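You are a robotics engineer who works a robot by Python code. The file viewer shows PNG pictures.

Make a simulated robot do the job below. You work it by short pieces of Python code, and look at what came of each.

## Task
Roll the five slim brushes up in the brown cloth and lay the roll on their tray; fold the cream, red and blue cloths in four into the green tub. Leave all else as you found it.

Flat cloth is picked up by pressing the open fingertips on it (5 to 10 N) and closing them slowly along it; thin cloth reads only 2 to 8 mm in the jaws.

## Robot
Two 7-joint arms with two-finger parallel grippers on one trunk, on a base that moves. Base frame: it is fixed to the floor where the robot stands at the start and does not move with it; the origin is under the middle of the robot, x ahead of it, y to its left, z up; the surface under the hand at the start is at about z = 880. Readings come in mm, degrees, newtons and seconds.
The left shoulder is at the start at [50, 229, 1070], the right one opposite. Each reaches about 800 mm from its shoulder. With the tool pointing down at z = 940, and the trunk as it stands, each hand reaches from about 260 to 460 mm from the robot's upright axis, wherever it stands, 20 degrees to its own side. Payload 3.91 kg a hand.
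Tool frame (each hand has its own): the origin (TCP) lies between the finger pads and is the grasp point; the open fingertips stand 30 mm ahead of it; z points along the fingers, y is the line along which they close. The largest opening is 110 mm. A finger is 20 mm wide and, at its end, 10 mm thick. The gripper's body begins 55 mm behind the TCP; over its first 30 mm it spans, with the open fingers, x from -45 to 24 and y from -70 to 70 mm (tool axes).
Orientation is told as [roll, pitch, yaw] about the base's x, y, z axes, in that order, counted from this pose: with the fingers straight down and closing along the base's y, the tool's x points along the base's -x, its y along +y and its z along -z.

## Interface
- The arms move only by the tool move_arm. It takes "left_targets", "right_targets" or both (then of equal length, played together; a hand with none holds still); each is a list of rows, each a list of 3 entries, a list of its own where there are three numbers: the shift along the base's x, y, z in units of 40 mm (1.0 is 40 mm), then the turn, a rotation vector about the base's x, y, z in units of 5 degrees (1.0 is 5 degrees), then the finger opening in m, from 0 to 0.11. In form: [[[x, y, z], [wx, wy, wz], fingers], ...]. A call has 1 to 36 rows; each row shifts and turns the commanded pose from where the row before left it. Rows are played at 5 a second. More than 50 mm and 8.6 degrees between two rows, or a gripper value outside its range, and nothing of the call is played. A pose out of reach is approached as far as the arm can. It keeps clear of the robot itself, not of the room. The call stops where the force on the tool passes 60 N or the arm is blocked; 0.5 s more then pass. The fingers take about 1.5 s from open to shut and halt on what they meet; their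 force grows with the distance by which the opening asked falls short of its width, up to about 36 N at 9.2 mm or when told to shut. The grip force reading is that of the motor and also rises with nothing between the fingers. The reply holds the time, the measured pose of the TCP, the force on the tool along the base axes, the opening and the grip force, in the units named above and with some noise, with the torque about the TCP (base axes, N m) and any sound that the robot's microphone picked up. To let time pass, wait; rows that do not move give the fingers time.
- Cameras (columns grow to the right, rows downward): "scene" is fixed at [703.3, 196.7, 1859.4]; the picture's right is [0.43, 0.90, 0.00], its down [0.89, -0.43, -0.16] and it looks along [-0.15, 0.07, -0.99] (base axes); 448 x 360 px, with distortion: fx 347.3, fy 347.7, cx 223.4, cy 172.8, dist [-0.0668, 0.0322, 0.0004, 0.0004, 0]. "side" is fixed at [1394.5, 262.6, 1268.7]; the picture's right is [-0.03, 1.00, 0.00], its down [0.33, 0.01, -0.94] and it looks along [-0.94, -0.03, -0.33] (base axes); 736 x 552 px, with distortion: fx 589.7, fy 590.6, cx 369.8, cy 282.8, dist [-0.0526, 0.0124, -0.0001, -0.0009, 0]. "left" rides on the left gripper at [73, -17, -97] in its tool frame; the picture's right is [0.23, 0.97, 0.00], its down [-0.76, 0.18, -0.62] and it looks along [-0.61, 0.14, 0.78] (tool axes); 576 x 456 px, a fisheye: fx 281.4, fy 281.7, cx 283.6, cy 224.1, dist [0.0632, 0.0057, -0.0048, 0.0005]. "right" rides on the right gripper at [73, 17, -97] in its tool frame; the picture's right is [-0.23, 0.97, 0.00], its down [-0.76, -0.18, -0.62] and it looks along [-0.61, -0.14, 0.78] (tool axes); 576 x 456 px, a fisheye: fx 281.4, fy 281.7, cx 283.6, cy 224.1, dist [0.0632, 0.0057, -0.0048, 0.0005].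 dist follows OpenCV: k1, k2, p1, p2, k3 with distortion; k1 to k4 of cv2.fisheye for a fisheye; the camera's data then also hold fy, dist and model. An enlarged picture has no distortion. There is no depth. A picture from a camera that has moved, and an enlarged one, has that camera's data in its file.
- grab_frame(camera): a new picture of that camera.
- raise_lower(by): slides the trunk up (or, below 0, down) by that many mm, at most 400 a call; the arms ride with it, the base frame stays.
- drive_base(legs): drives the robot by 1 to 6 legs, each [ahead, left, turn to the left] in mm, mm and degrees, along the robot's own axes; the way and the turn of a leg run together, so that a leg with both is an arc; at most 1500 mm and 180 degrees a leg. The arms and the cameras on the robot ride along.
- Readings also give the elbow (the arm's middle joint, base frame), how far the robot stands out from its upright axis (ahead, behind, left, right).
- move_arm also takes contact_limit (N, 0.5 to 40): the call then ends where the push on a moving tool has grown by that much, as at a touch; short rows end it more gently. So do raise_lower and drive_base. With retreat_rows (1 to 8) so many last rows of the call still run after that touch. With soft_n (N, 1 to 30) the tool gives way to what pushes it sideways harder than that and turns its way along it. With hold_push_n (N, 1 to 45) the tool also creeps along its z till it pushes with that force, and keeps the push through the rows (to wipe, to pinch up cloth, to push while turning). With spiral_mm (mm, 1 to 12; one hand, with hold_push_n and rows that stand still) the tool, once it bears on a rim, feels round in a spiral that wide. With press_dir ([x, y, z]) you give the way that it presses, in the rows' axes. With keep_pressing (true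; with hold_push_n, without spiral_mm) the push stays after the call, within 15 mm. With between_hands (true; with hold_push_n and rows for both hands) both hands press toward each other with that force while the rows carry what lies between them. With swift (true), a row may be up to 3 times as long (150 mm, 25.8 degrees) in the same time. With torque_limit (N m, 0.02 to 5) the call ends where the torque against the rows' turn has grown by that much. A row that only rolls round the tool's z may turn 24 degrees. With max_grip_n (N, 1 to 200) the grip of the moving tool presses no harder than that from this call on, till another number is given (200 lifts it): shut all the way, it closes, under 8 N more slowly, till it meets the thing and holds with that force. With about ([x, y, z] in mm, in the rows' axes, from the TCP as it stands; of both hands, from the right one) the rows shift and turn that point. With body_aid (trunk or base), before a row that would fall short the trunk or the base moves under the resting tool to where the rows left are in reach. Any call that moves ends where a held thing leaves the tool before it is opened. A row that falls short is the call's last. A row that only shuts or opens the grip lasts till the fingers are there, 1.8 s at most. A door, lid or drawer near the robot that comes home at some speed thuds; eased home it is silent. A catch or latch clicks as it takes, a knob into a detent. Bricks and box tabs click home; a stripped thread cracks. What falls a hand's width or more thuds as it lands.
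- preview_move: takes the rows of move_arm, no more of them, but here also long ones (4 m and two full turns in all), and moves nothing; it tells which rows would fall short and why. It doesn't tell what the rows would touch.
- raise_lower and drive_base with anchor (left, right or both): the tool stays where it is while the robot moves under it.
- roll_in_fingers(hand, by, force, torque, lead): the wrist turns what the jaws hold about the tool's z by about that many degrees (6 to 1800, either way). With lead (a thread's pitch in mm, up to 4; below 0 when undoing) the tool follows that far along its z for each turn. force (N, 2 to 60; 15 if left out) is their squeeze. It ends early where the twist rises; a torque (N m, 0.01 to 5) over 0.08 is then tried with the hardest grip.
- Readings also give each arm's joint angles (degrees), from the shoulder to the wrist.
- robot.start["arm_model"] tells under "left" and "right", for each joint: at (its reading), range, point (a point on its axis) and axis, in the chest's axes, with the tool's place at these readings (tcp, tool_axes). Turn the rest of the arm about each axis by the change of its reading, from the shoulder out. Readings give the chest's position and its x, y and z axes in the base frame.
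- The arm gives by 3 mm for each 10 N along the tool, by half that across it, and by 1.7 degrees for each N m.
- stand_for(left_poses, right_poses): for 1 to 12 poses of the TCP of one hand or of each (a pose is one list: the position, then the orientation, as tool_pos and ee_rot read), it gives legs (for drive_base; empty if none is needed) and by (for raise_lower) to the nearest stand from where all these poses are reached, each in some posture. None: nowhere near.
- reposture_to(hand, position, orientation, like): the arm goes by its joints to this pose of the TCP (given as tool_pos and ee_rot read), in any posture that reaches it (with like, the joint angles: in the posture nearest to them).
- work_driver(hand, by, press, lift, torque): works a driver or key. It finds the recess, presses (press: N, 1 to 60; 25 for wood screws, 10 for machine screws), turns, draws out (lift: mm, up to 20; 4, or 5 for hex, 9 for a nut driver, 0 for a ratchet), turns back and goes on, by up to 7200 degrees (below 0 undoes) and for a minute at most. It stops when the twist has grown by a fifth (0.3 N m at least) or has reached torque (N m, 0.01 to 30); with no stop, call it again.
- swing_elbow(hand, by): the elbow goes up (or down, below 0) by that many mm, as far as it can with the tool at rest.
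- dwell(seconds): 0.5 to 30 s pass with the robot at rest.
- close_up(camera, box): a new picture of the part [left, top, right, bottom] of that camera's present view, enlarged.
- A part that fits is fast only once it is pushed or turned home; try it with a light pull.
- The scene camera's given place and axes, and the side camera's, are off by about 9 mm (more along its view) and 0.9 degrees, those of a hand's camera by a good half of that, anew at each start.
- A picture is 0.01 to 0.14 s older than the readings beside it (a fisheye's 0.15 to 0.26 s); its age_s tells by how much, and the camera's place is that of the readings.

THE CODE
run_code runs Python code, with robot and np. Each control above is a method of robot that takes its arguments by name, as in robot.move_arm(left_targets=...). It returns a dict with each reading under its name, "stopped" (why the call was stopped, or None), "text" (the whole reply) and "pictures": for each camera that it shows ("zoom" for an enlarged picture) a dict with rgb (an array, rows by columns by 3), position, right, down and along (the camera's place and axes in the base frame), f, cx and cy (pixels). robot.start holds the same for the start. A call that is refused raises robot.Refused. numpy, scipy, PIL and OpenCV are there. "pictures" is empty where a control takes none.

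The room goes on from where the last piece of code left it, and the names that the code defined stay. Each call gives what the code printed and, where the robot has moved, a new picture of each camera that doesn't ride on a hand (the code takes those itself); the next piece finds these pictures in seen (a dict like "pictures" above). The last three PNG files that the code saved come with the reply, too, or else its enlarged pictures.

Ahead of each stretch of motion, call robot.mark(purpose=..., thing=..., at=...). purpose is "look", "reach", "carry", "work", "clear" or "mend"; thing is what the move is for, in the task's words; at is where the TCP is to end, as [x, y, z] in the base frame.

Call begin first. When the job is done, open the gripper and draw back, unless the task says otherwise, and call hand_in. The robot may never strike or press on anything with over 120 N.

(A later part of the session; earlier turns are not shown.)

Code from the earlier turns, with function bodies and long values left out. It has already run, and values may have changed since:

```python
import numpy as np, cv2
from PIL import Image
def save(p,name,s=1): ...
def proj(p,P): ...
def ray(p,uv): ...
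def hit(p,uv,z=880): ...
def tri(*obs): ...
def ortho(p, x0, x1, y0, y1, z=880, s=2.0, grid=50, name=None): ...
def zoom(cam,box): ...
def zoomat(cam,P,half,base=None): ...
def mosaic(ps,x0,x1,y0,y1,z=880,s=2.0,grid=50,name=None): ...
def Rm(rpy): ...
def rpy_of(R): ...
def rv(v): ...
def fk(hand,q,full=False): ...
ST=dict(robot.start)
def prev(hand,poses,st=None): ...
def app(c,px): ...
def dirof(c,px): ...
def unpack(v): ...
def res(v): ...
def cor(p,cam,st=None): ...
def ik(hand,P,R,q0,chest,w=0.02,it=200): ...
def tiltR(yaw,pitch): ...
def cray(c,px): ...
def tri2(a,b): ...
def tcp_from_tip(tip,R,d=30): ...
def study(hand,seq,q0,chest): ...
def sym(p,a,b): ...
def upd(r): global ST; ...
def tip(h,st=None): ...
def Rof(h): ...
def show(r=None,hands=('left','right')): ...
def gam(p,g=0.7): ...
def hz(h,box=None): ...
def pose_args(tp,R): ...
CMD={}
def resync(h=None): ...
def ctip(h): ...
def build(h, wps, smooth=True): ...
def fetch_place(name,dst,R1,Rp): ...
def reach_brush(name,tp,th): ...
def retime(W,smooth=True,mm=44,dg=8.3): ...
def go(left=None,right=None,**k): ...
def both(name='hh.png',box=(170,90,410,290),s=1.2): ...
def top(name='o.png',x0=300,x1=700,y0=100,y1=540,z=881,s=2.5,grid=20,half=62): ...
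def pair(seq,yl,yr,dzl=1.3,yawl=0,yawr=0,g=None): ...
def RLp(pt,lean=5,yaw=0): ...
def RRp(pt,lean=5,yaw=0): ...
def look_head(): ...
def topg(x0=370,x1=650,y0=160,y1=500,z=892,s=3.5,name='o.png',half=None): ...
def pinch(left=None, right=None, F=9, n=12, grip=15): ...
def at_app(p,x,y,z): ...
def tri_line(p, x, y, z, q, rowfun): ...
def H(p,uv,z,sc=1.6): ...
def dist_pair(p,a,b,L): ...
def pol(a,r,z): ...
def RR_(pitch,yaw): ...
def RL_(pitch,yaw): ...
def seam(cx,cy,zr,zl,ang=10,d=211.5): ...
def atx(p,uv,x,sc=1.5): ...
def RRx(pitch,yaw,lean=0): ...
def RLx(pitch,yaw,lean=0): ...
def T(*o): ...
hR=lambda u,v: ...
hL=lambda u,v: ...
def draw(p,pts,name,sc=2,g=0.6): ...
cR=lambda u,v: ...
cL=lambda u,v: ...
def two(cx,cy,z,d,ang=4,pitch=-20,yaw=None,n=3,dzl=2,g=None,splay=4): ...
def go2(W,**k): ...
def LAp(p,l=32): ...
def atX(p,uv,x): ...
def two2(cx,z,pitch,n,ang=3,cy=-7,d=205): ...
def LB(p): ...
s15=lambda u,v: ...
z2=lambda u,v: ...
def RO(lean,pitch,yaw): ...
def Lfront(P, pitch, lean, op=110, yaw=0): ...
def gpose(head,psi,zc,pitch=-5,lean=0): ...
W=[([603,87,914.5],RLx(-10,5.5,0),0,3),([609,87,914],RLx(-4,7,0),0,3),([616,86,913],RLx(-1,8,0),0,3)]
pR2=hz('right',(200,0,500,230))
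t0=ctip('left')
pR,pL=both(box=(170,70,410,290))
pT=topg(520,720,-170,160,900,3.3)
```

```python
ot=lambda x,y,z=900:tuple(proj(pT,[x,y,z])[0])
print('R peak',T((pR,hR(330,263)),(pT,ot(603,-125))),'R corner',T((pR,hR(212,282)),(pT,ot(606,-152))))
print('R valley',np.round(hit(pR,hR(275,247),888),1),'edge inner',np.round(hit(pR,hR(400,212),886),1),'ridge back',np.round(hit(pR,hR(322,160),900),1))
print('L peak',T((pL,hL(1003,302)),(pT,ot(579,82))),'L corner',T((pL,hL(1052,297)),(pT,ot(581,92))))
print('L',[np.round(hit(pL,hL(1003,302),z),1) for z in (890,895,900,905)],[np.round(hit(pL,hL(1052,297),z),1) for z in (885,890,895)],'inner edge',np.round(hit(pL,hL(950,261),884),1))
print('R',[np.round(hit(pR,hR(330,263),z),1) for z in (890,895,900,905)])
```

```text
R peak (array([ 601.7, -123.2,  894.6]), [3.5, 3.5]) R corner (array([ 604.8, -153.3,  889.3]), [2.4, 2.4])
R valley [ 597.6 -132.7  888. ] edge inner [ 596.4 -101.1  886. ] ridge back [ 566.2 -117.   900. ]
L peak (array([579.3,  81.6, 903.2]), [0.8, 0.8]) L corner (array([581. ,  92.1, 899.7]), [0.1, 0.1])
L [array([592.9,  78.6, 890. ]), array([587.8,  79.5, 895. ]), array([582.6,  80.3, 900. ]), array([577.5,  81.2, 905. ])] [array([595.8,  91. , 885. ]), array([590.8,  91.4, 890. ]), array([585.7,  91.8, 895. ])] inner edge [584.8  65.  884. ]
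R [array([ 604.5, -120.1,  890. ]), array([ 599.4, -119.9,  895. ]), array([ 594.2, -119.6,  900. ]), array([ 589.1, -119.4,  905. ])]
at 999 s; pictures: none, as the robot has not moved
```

```python
go(right=[([595,-120,905],None,26,2),([594,-120,891],None,26,2)],left=[([576,85,910],None,26,2),([575,85,897],None,26,2)],quiet=True)
go(right=[(None,None,0,1)],left=[(None,None,0,1)])
if min(ST['right_finger_gap'],ST['left_finger_gap'])>0.7:
    go(right=[([590,-118,912],None,0,3)],left=[([571,84,917],RR_(-22,-8),0,3)])
pR,pL=both(box=(150,50,430,290))
pT=topg(520,720,-170,160,900,3.3)
```

```text
t 1002.3 stopped: None {}
  left tip [574.6  82.7 899. ] rot [-0.1, -22.2, -15.3] F [-0.3, -1.4, -0.1] gap 1.9 grip 35.8 q [ 66  31 -72 100  54 -83  49]
  right tip [ 594.  -118.9  891.5] rot [0.2, -24.7, 2.7] F [0.1, 2.5, -0.1] gap 1.9 grip 36.4 q [  87   32 -101   98   62  -68   71]
t 1003.4 stopped: None {}
  left tip [571.3  82.9 918.1] rot [0.0, -22.0, -8.3] F [-0.2, 0.1, -0.5] gap 1.9 grip 35.6 q [ 67  30 -71 101  53 -88  56]
  right tip [ 590.1 -118.7  911.4] rot [0.0, -24.6, 2.7] F [0.3, 1.0, -0.2] gap 1.9 grip 36.1 q [  89   33 -100  100   64  -70   71]
at 1003 s; pictures: scene, side, hh.png, o.png
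```

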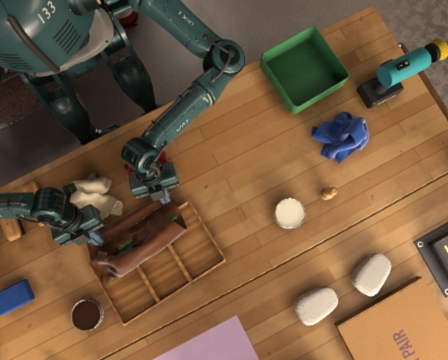

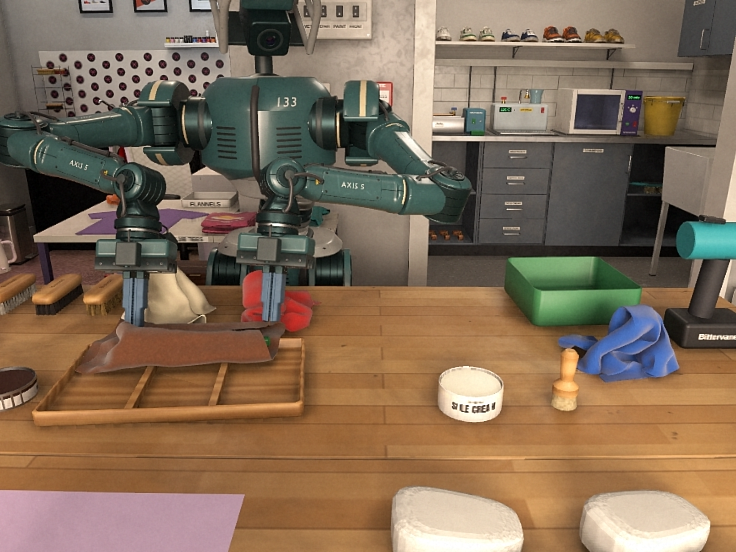

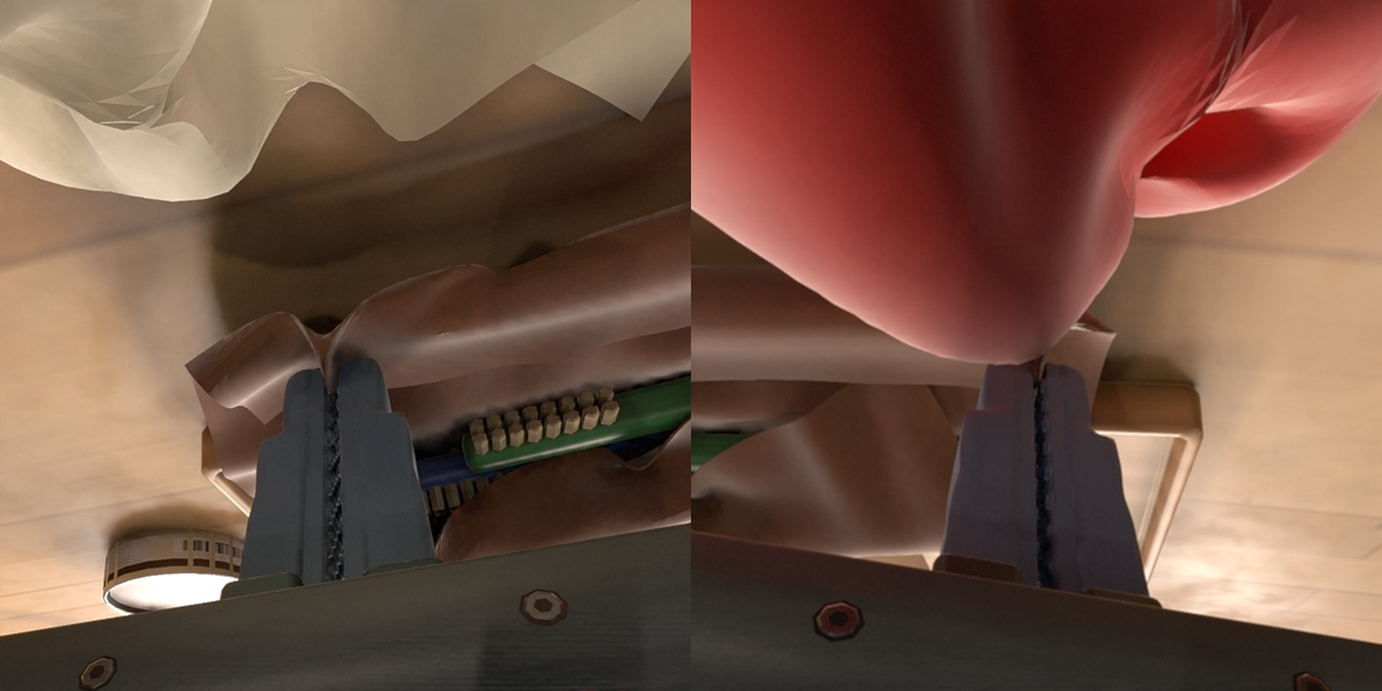

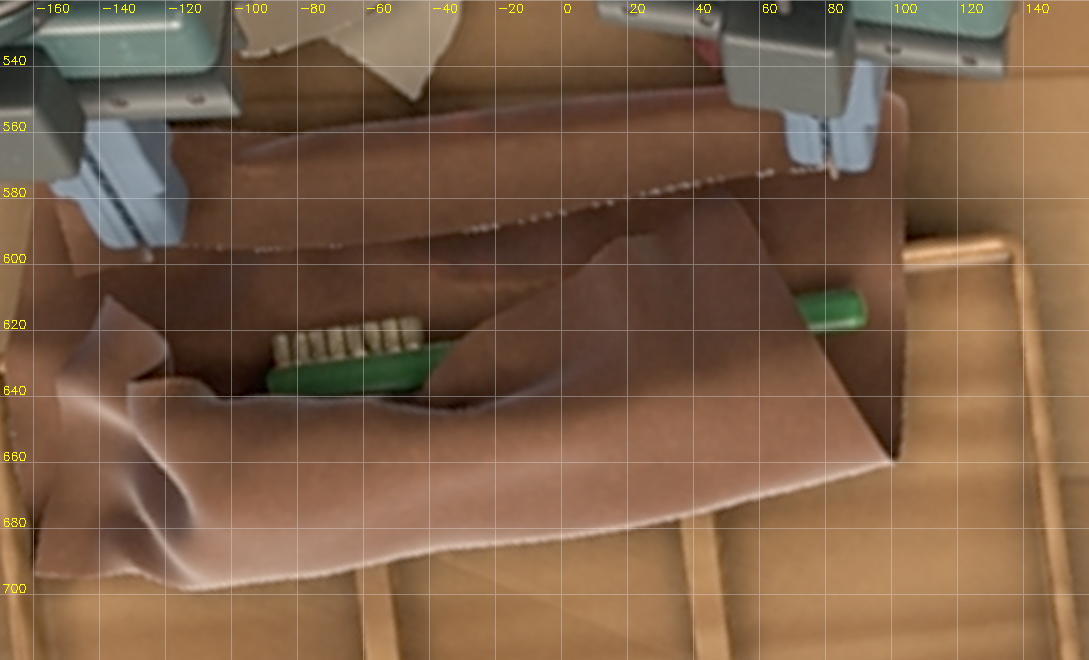

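```python
robot.mark(purpose='work',thing='brown cloth: wrap the tail over the roll',at=[662,82,928])
go(right=[([595,-117,950],RR_(-25,6),0,4),([620,-115,978],RR_(-22,8),0,3),([655,-113,976],RR_(-18,9),0,3),([680,-111,960],RR_(-14,10),0,3)],
   left=[([575,83,945],RR_(-22,-3),0,4),([595,83,966],RR_(-18,0),0,3),([622,83,964],RR_(-12,2),0,3),([645,84,948],RR_(-6,3),0,3)])
pT=topg(560,760,-180,150,915,3.3)
sd=cor(zoomat('side',[660,-15,920],150),'side'); save(sd,'z1.png',1.5)
pR,pL=both(box=(100,10,476,300))
```

```text
t 1006.5 stopped: None {}
  left tip [645.   83.5 949.3] rot [0.0, -6.2, 2.8] F [-0.3, 1.6, -0.1] gap 1.9 grip 36.5 q [ 78  13 -68  61  65 -97  46]
  right tip [ 680.  -111.2  959.4] rot [-0.2, -14.1, 9.9] F [0.1, -0.1, -0.4] gap 1.9 grip 36.3 q [ 92  18 -93  62  84 -77  35]
at 1007 s; pictures: scene, side, o.png, z1.png, hh.png
```

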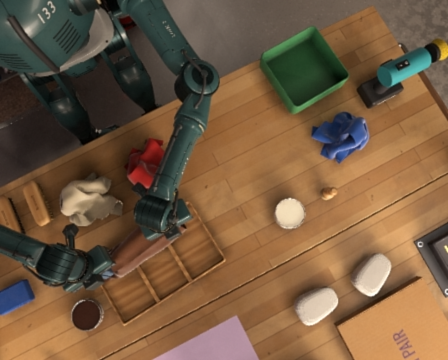

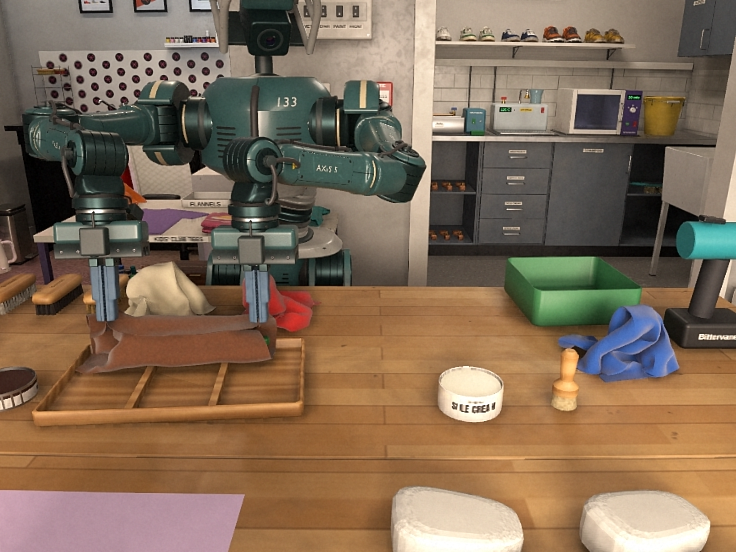

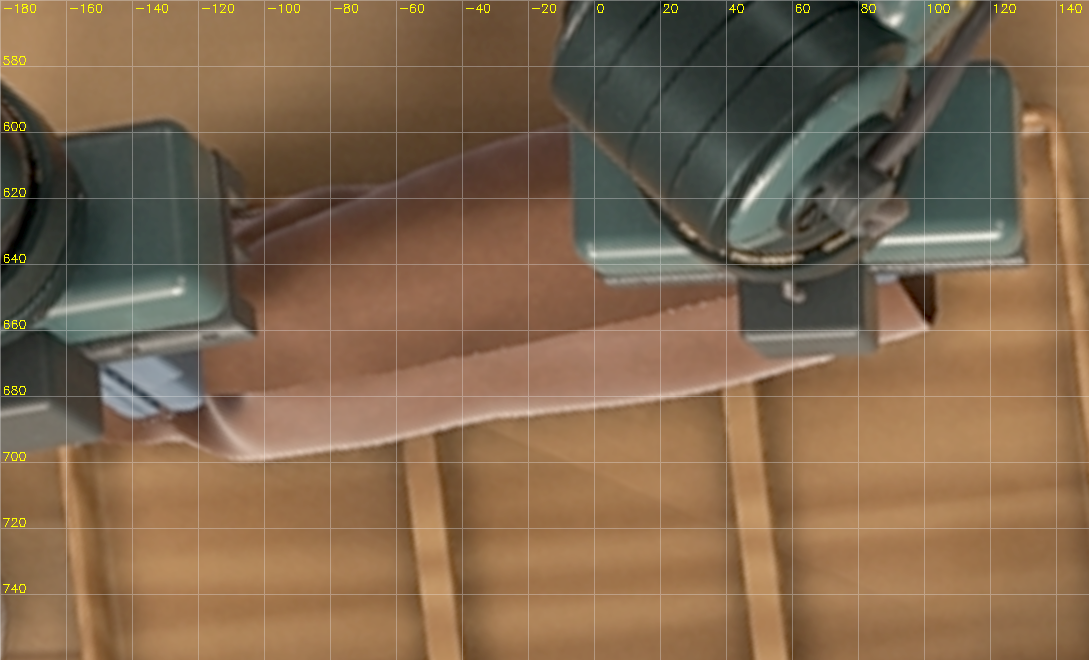

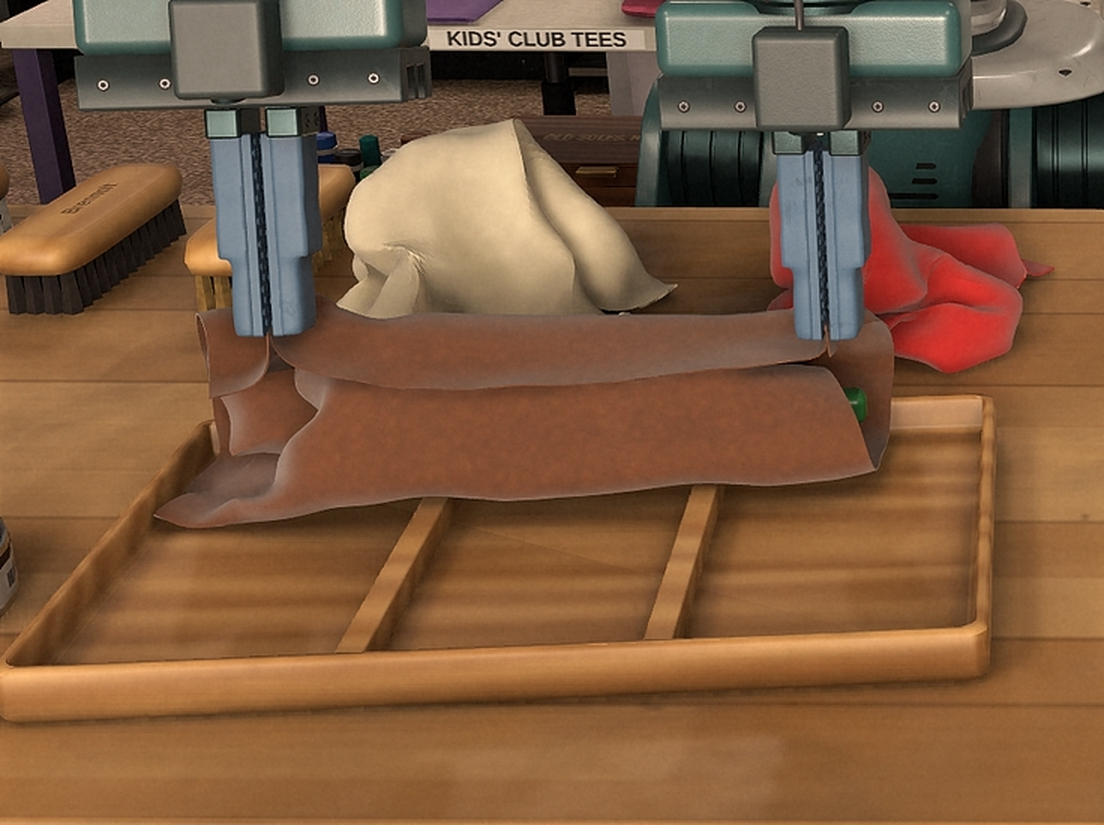

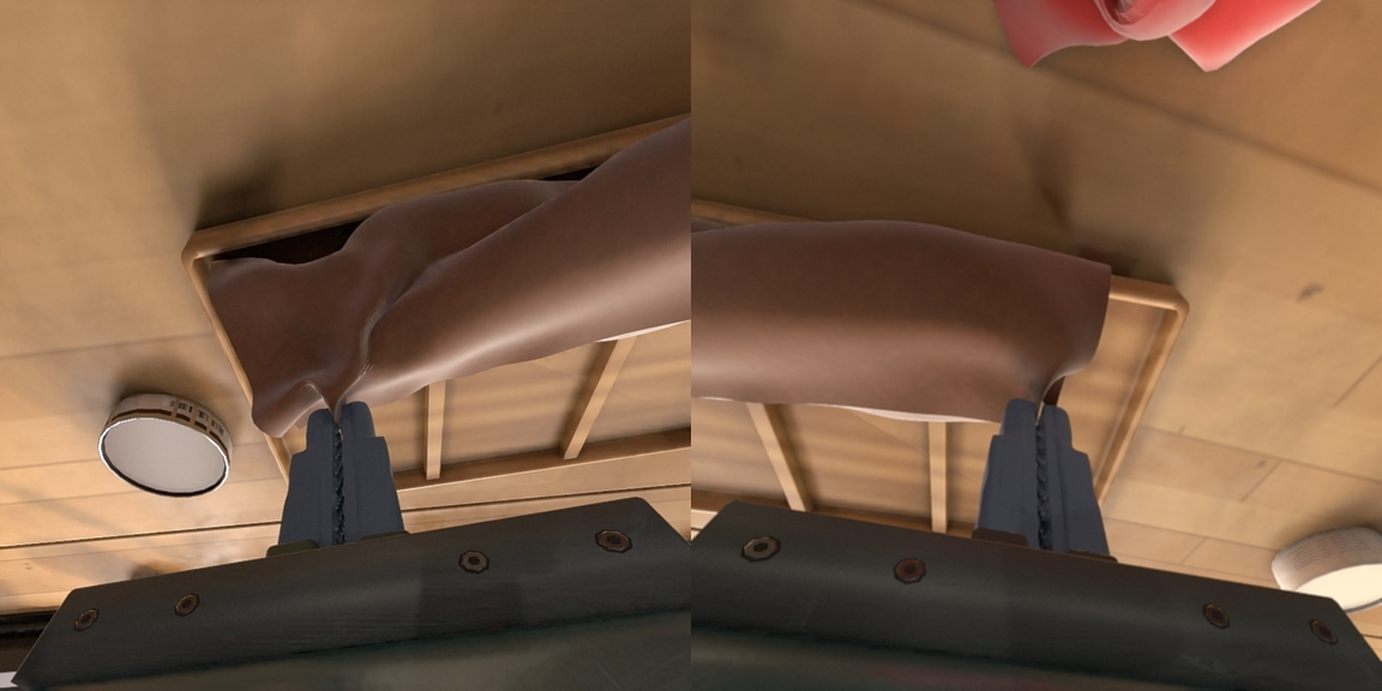

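```python
go(right=[([698,-112,950],RR_(-15,10),0,2),([710,-112,936],RR_(-17,10),0,3)],
   left=[([664,85,940],RR_(-6,4),0,2),([678,86,928],RR_(-8,5),0,3)])
pT=topg(560,760,-180,150,915,3.3)
sd=cor(zoomat('side',[660,-15,920],150),'side'); save(sd,'z1.png',1.5)
pR,pL=both(box=(100,10,476,300))
```

```text
t 1008.0 stopped: None {}
  left tip [678.1  85.3 929.6] rot [-0.1, -8.1, 4.8] F [-0.8, 1.1, 0.1] gap 1.9 grip 36.2 q [ 78   8 -68  49  63 -91  42]
  right tip [ 710.6 -112.8  935.9] rot [-0.3, -16.8, 10.1] F [-0.1, 0.3, 0.0] gap 1.9 grip 36.3 q [ 88  14 -93  52  82 -72  30]
at 1008 s; pictures: scene, side, o.png, z1.png, hh.png
```

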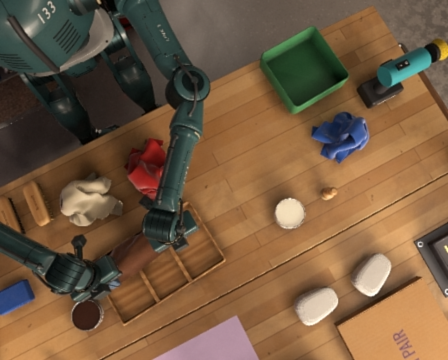

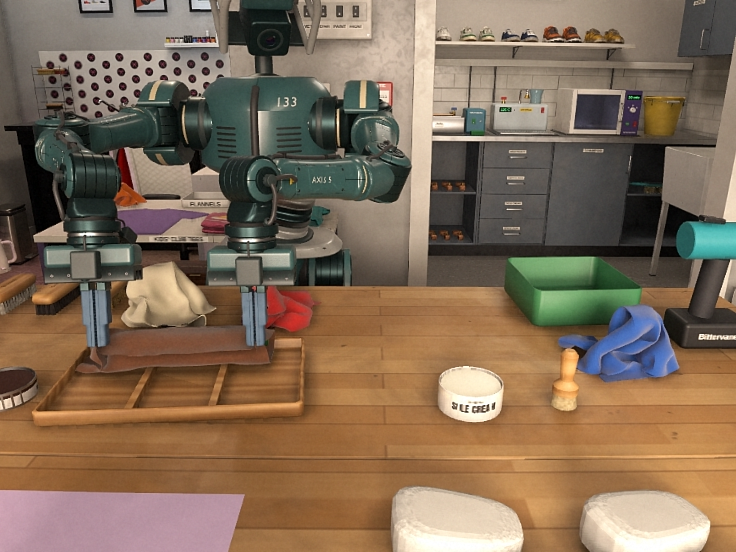

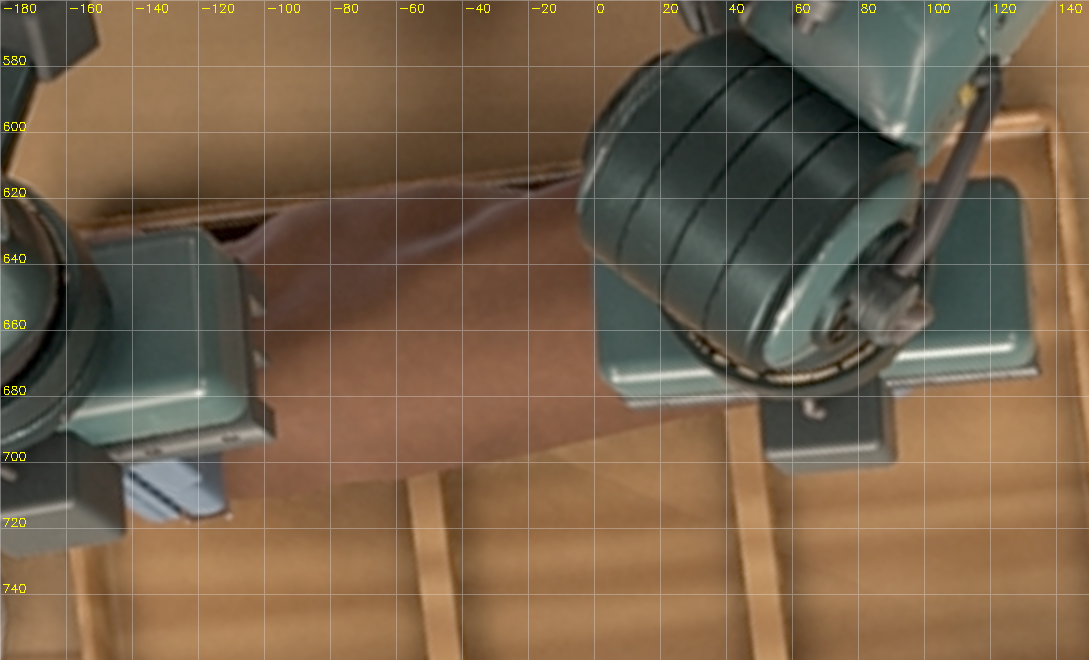

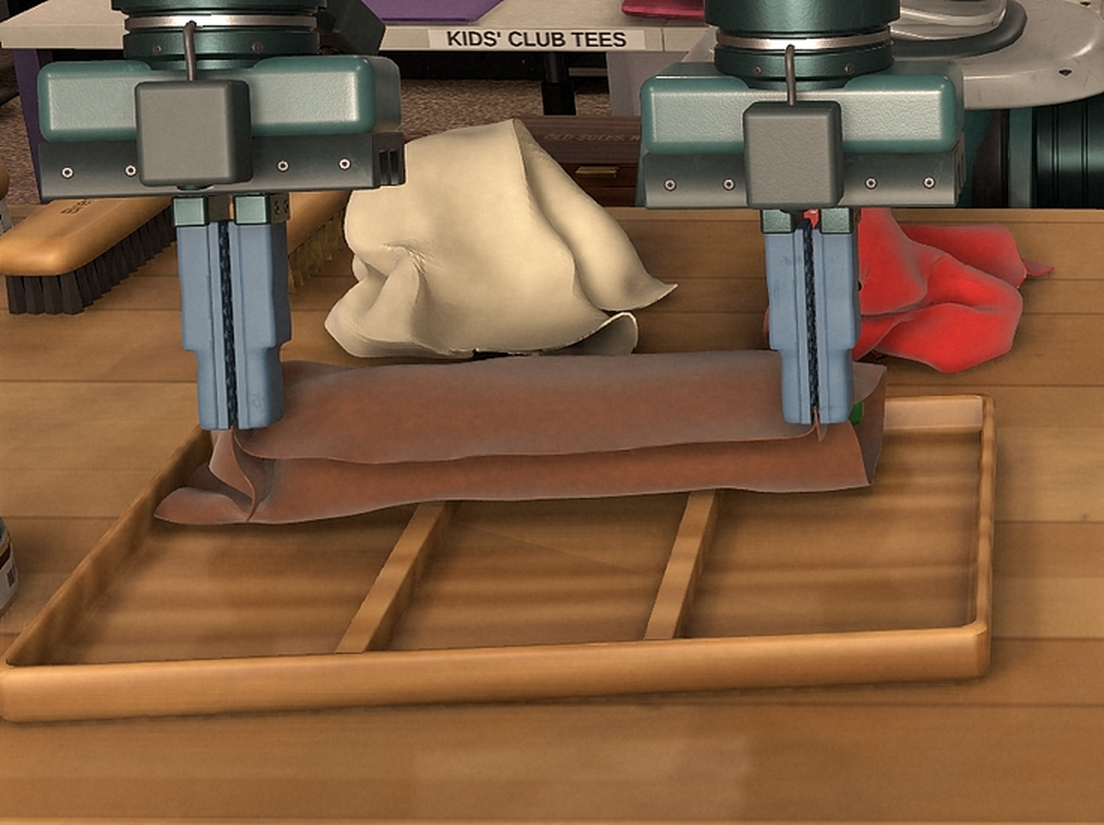

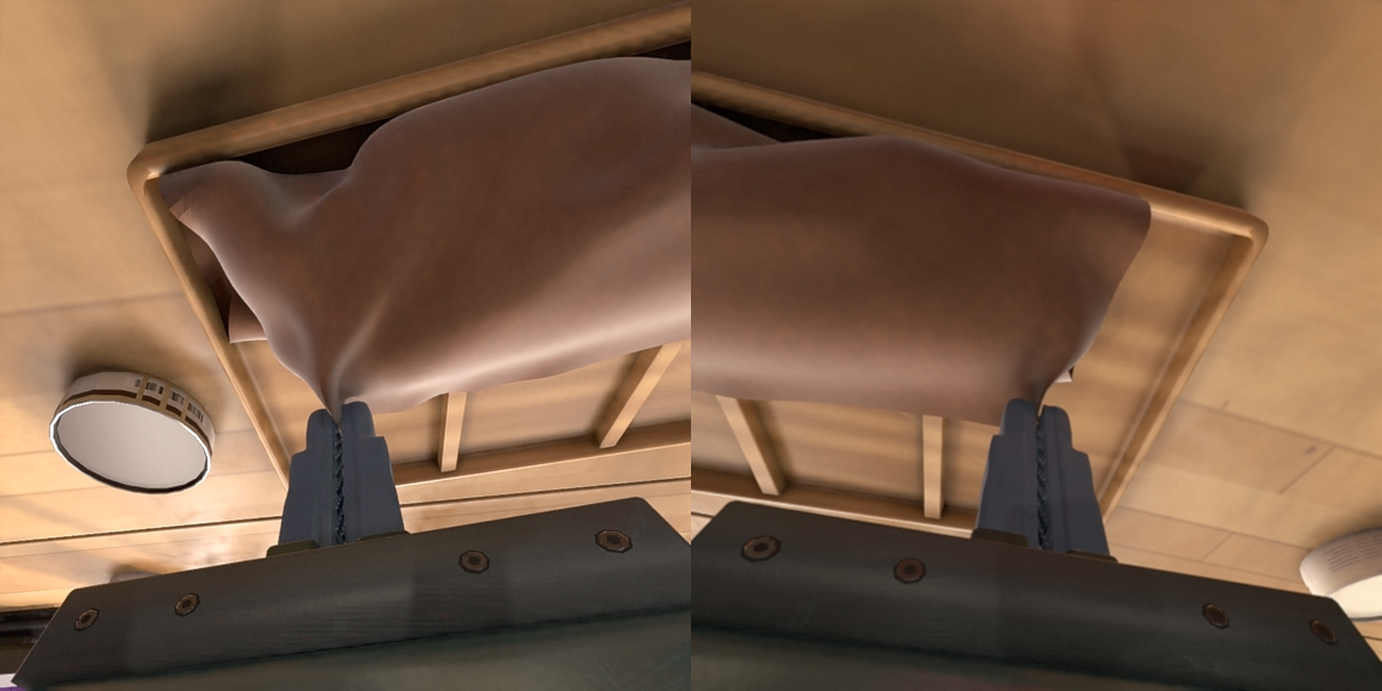

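```python
go(right=[([716,-112,921],RR_(-17,10),0,2),([716,-112,908],RR_(-17,10),0,2)],
   left=[([686,86,917],RR_(-9,6),0,2),([688,86,907],RR_(-9,6),0,2)])
pT=topg(560,760,-180,150,915,3.3)
sd=cor(zoomat('side',[660,-15,920],150),'side'); save(sd,'z1.png',1.5)
pR,pL=both(box=(100,10,476,300))
```

```text
t 1009.4 stopped: None {}
  left tip [688.5  85.7 907.7] rot [-0.1, -9.1, 5.9] F [-0.4, 0.8, 0.3] gap 1.9 grip 35.9 q [ 77   6 -69  45  61 -88  41]
  right tip [ 716.8 -112.5  907.9] rot [-0.2, -16.7, 10.1] F [0.4, 0.3, 1.4] gap 1.9 grip 35.9 q [ 87  12 -96  48  84 -68  28]
at 1010 s; pictures: scene, side, o.png, z1.png, hh.png
```

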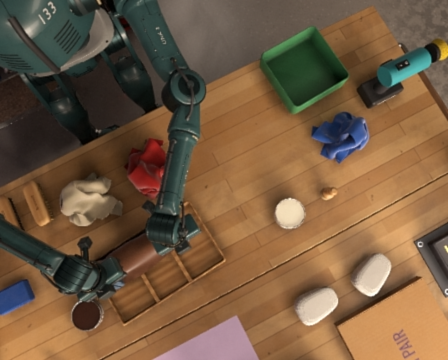

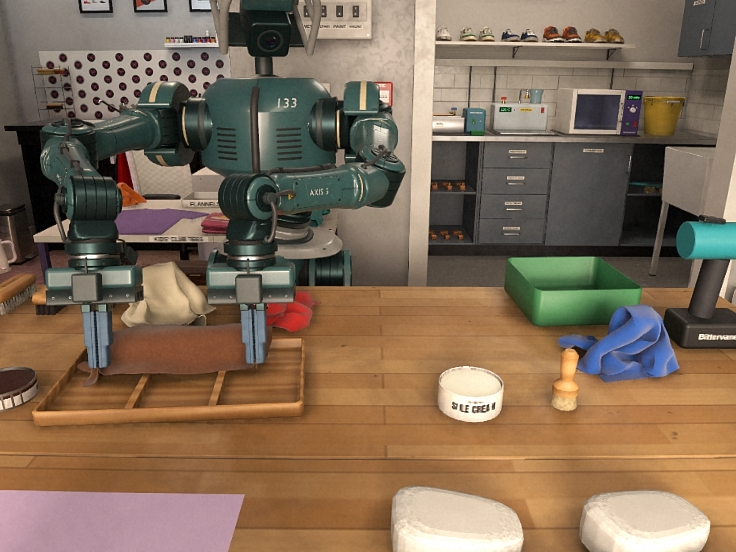

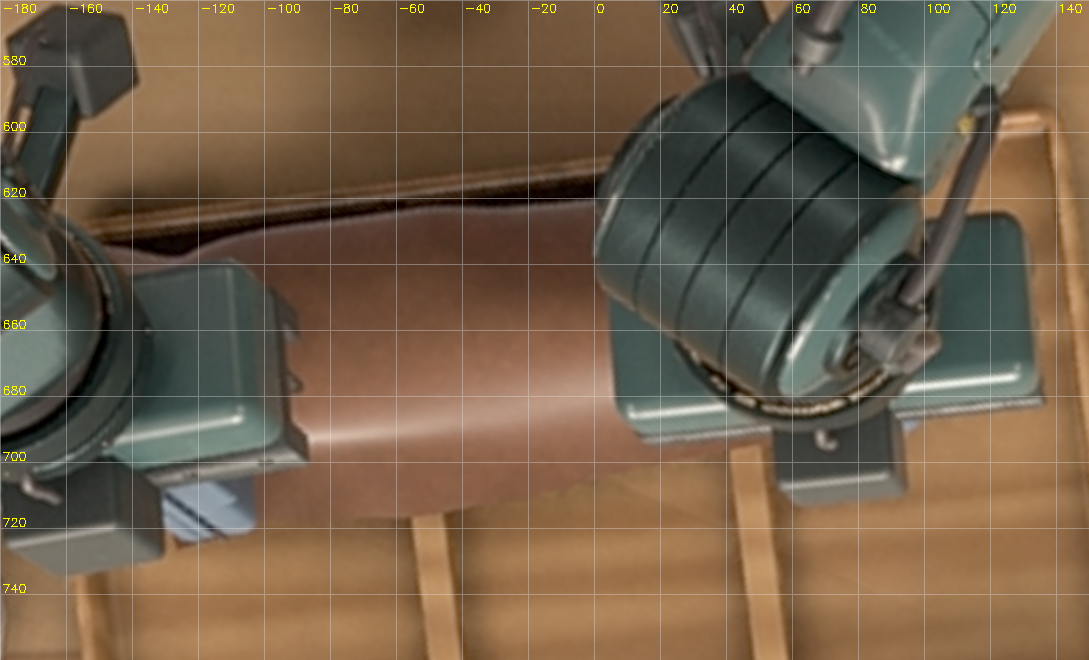

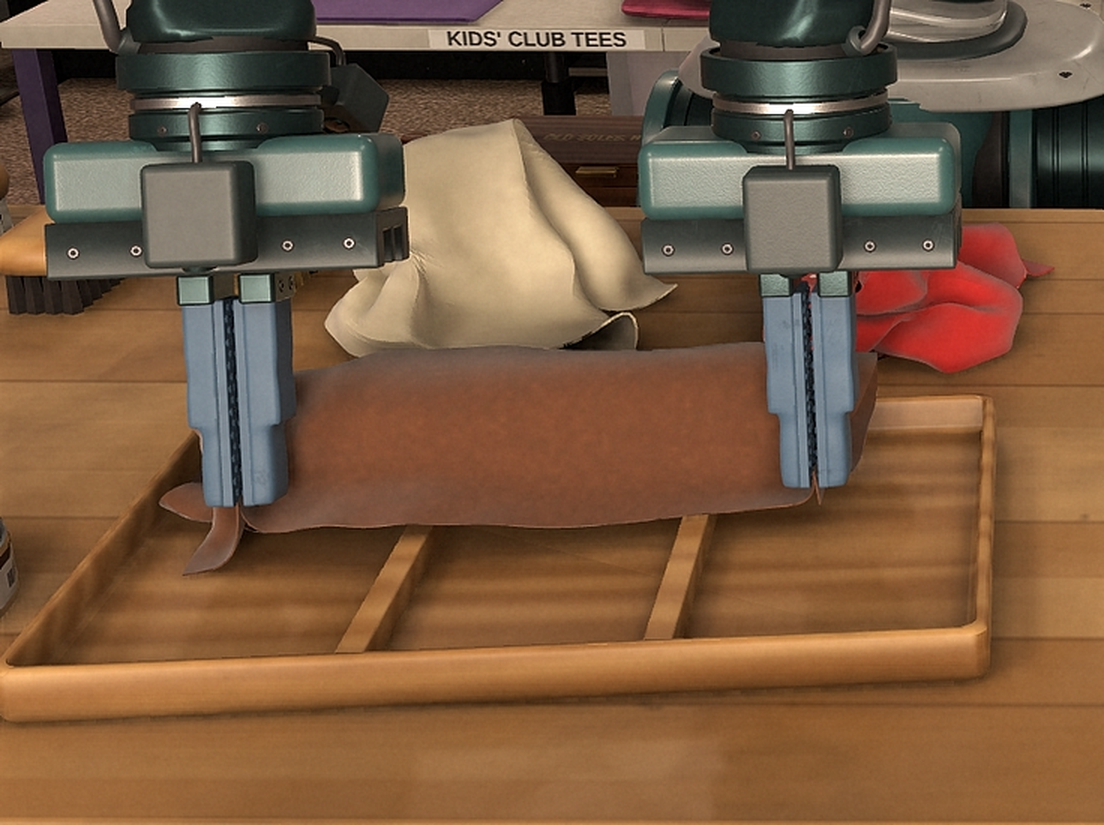

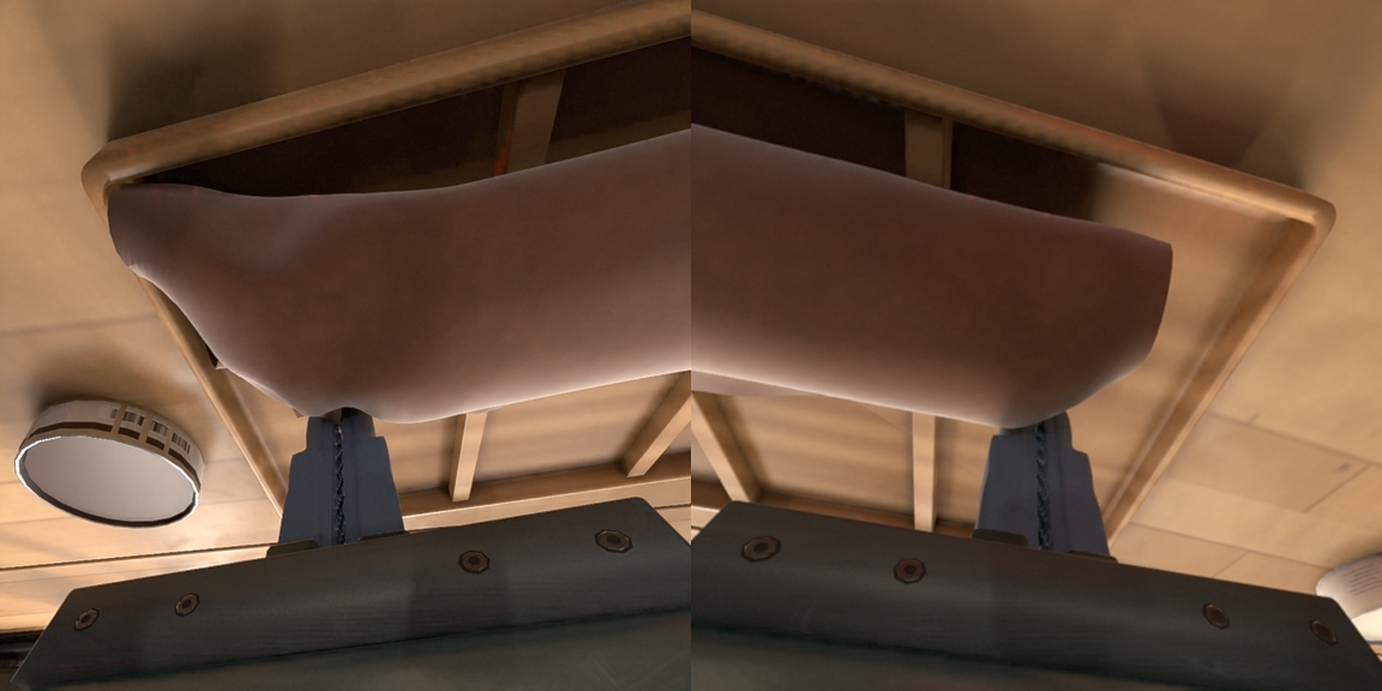

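```python
robot.mark(purpose='clear',thing='brown roll on the tray',at=[660,150,1030])
go(right=[([718,-112,907],None,16,3),([727,-114,925],RR_(-20,10),18,2),([715,-130,985],RR_(-22,5),24,4),([660,-150,1040],RR_(-20,0),30,4)],
   left=[([689,86,906],None,16,3),([698,88,925],RR_(-12,6),18,2),([690,120,985],RR_(-15,0),24,4),([640,190,1030],RR_(-15,-10),30,4)])
pT=topg(560,760,-180,150,915,3.3)
sd=cor(zoomat('side',[660,-15,920],150),'side'); save(sd,'z1.png',1.5)
b=hz('left'); Image.fromarray(gam(b,0.7)).resize((1152,912),Image.LANCZOS).save('l.png')
```

```text
t 1012.8 stopped: None {}
  left tip [ 639.7  189.2 1030.7] rot [0.2, -15.2, -10.0] F [-0.4, 1.3, -0.6] gap 28.6 grip 0.0 q [ 82  33 -64  80  70 -97  31]
  right tip [ 660.6 -150.5 1039.6] rot [0.0, -19.8, -0.2] F [0.6, 0.1, -0.4] gap 28.9 grip 0.0 q [101  28 -94  76  84 -80  50]
at 1013 s; pictures: scene, side, o.png, z1.png, l.png
```

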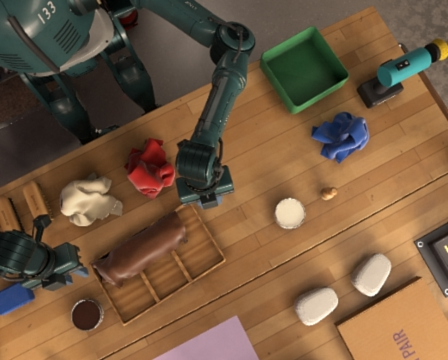

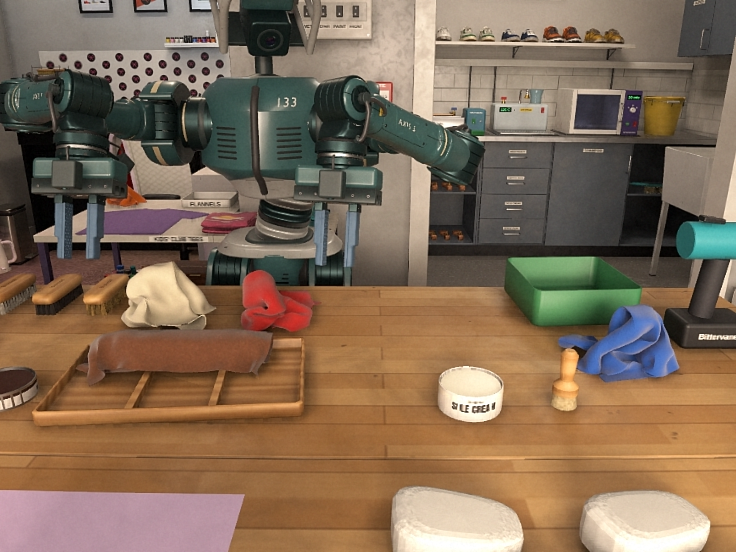

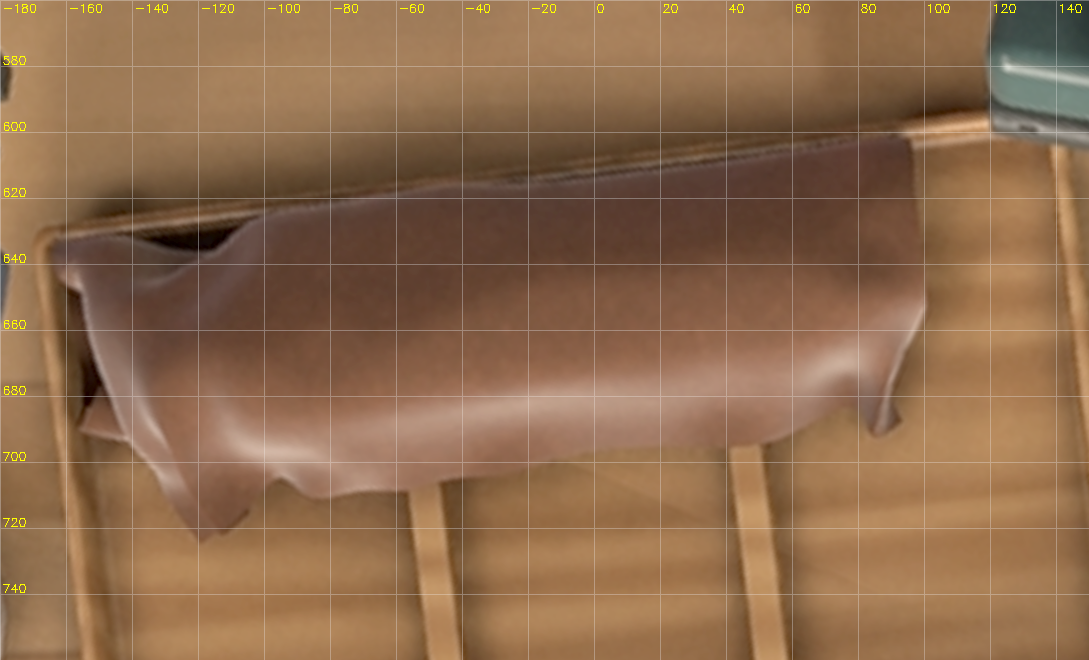

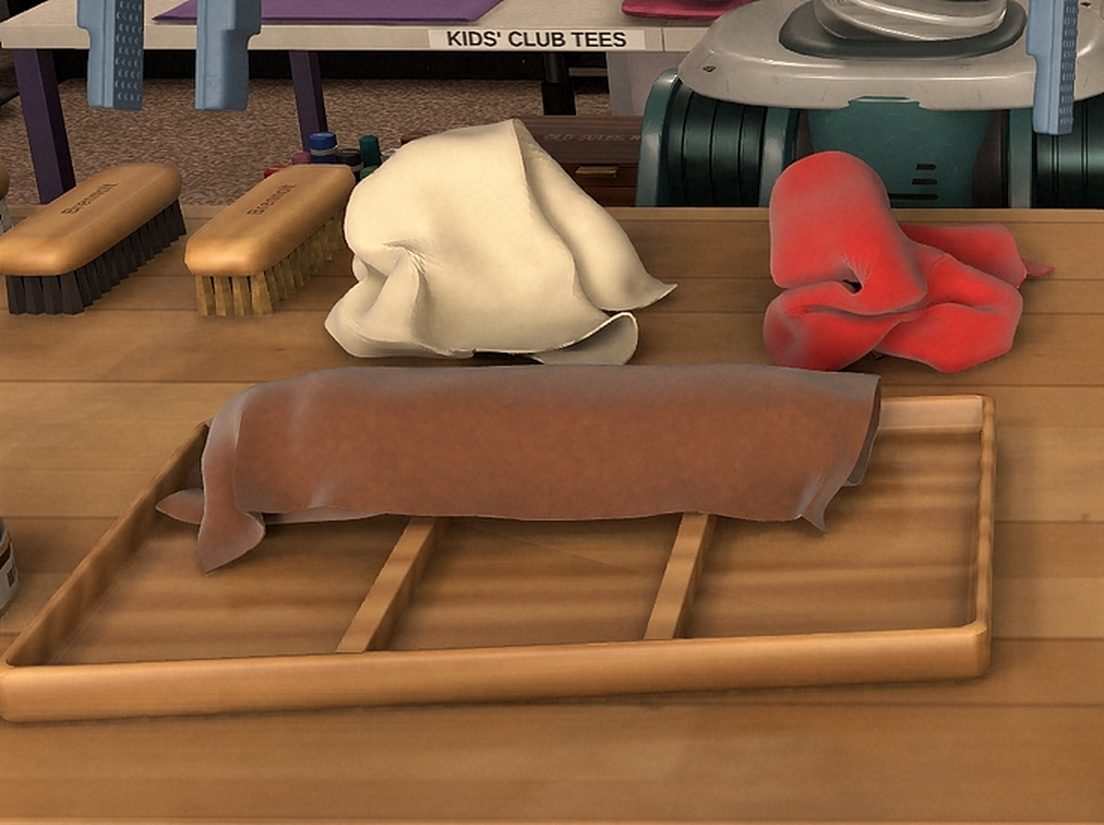

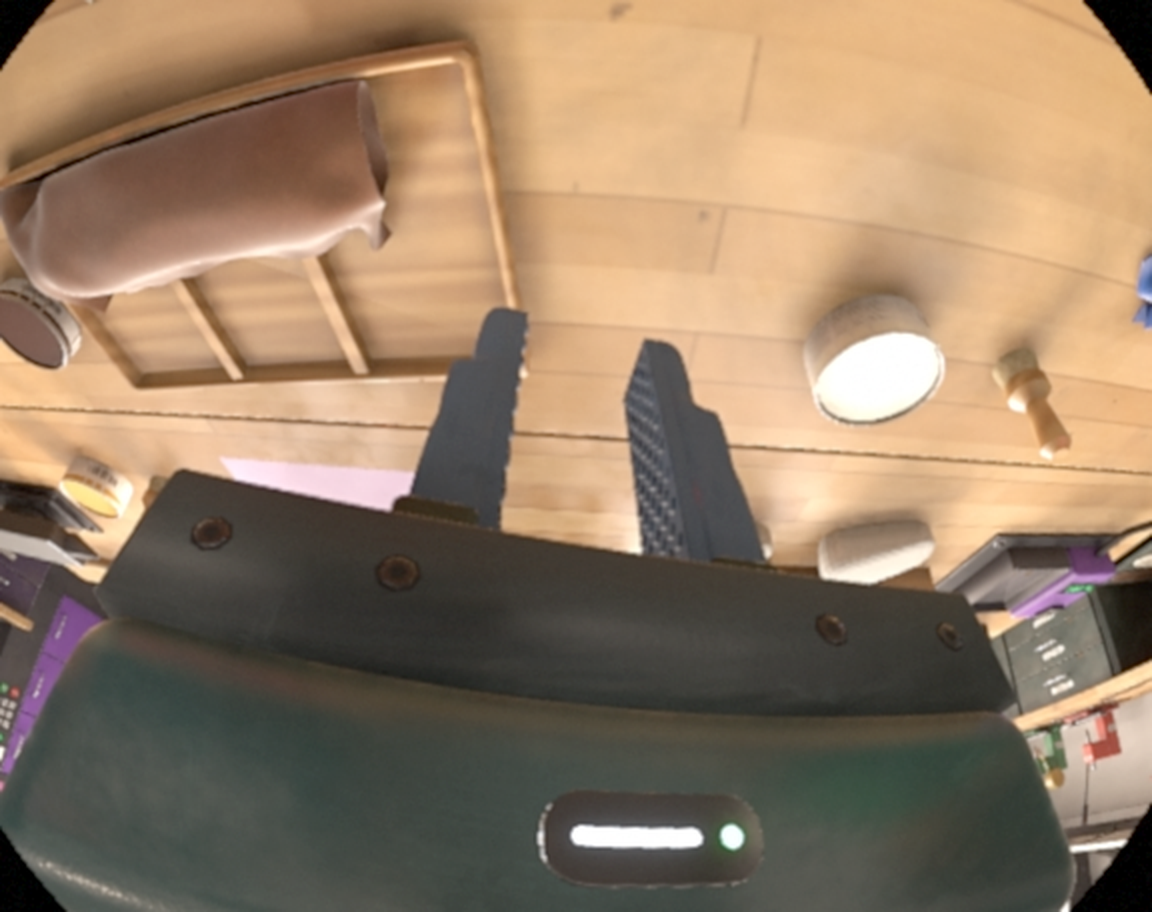

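```python
pT=topg(350,600,-220,170,900,2.9,name='o.png')
pT2=topg(290,720,460,760,900,2.6,name='o2.png')
print(robot.start['arm_model']['left']['range'],robot.start['arm_model']['right']['range'])
sd=cor(zoomat('side',[480,600,920],130),'side'); save(sd,'z1.png',1.5)
```

```text
[[-66.0, 170.0], [-23.0, 147.0], [-147.0, 147.0], [2.0, 144.0], [-164.0, 164.0], [-115.0, 115.0], [-172.0, 172.0]] [[-66.0, 170.0], [-23.0, 147.0], [-147.0, 147.0], [2.0, 144.0], [-164.0, 164.0], [-115.0, 115.0], [-172.0, 172.0]]
at 1013 s; pictures: o.png, o2.png, z1.png
```

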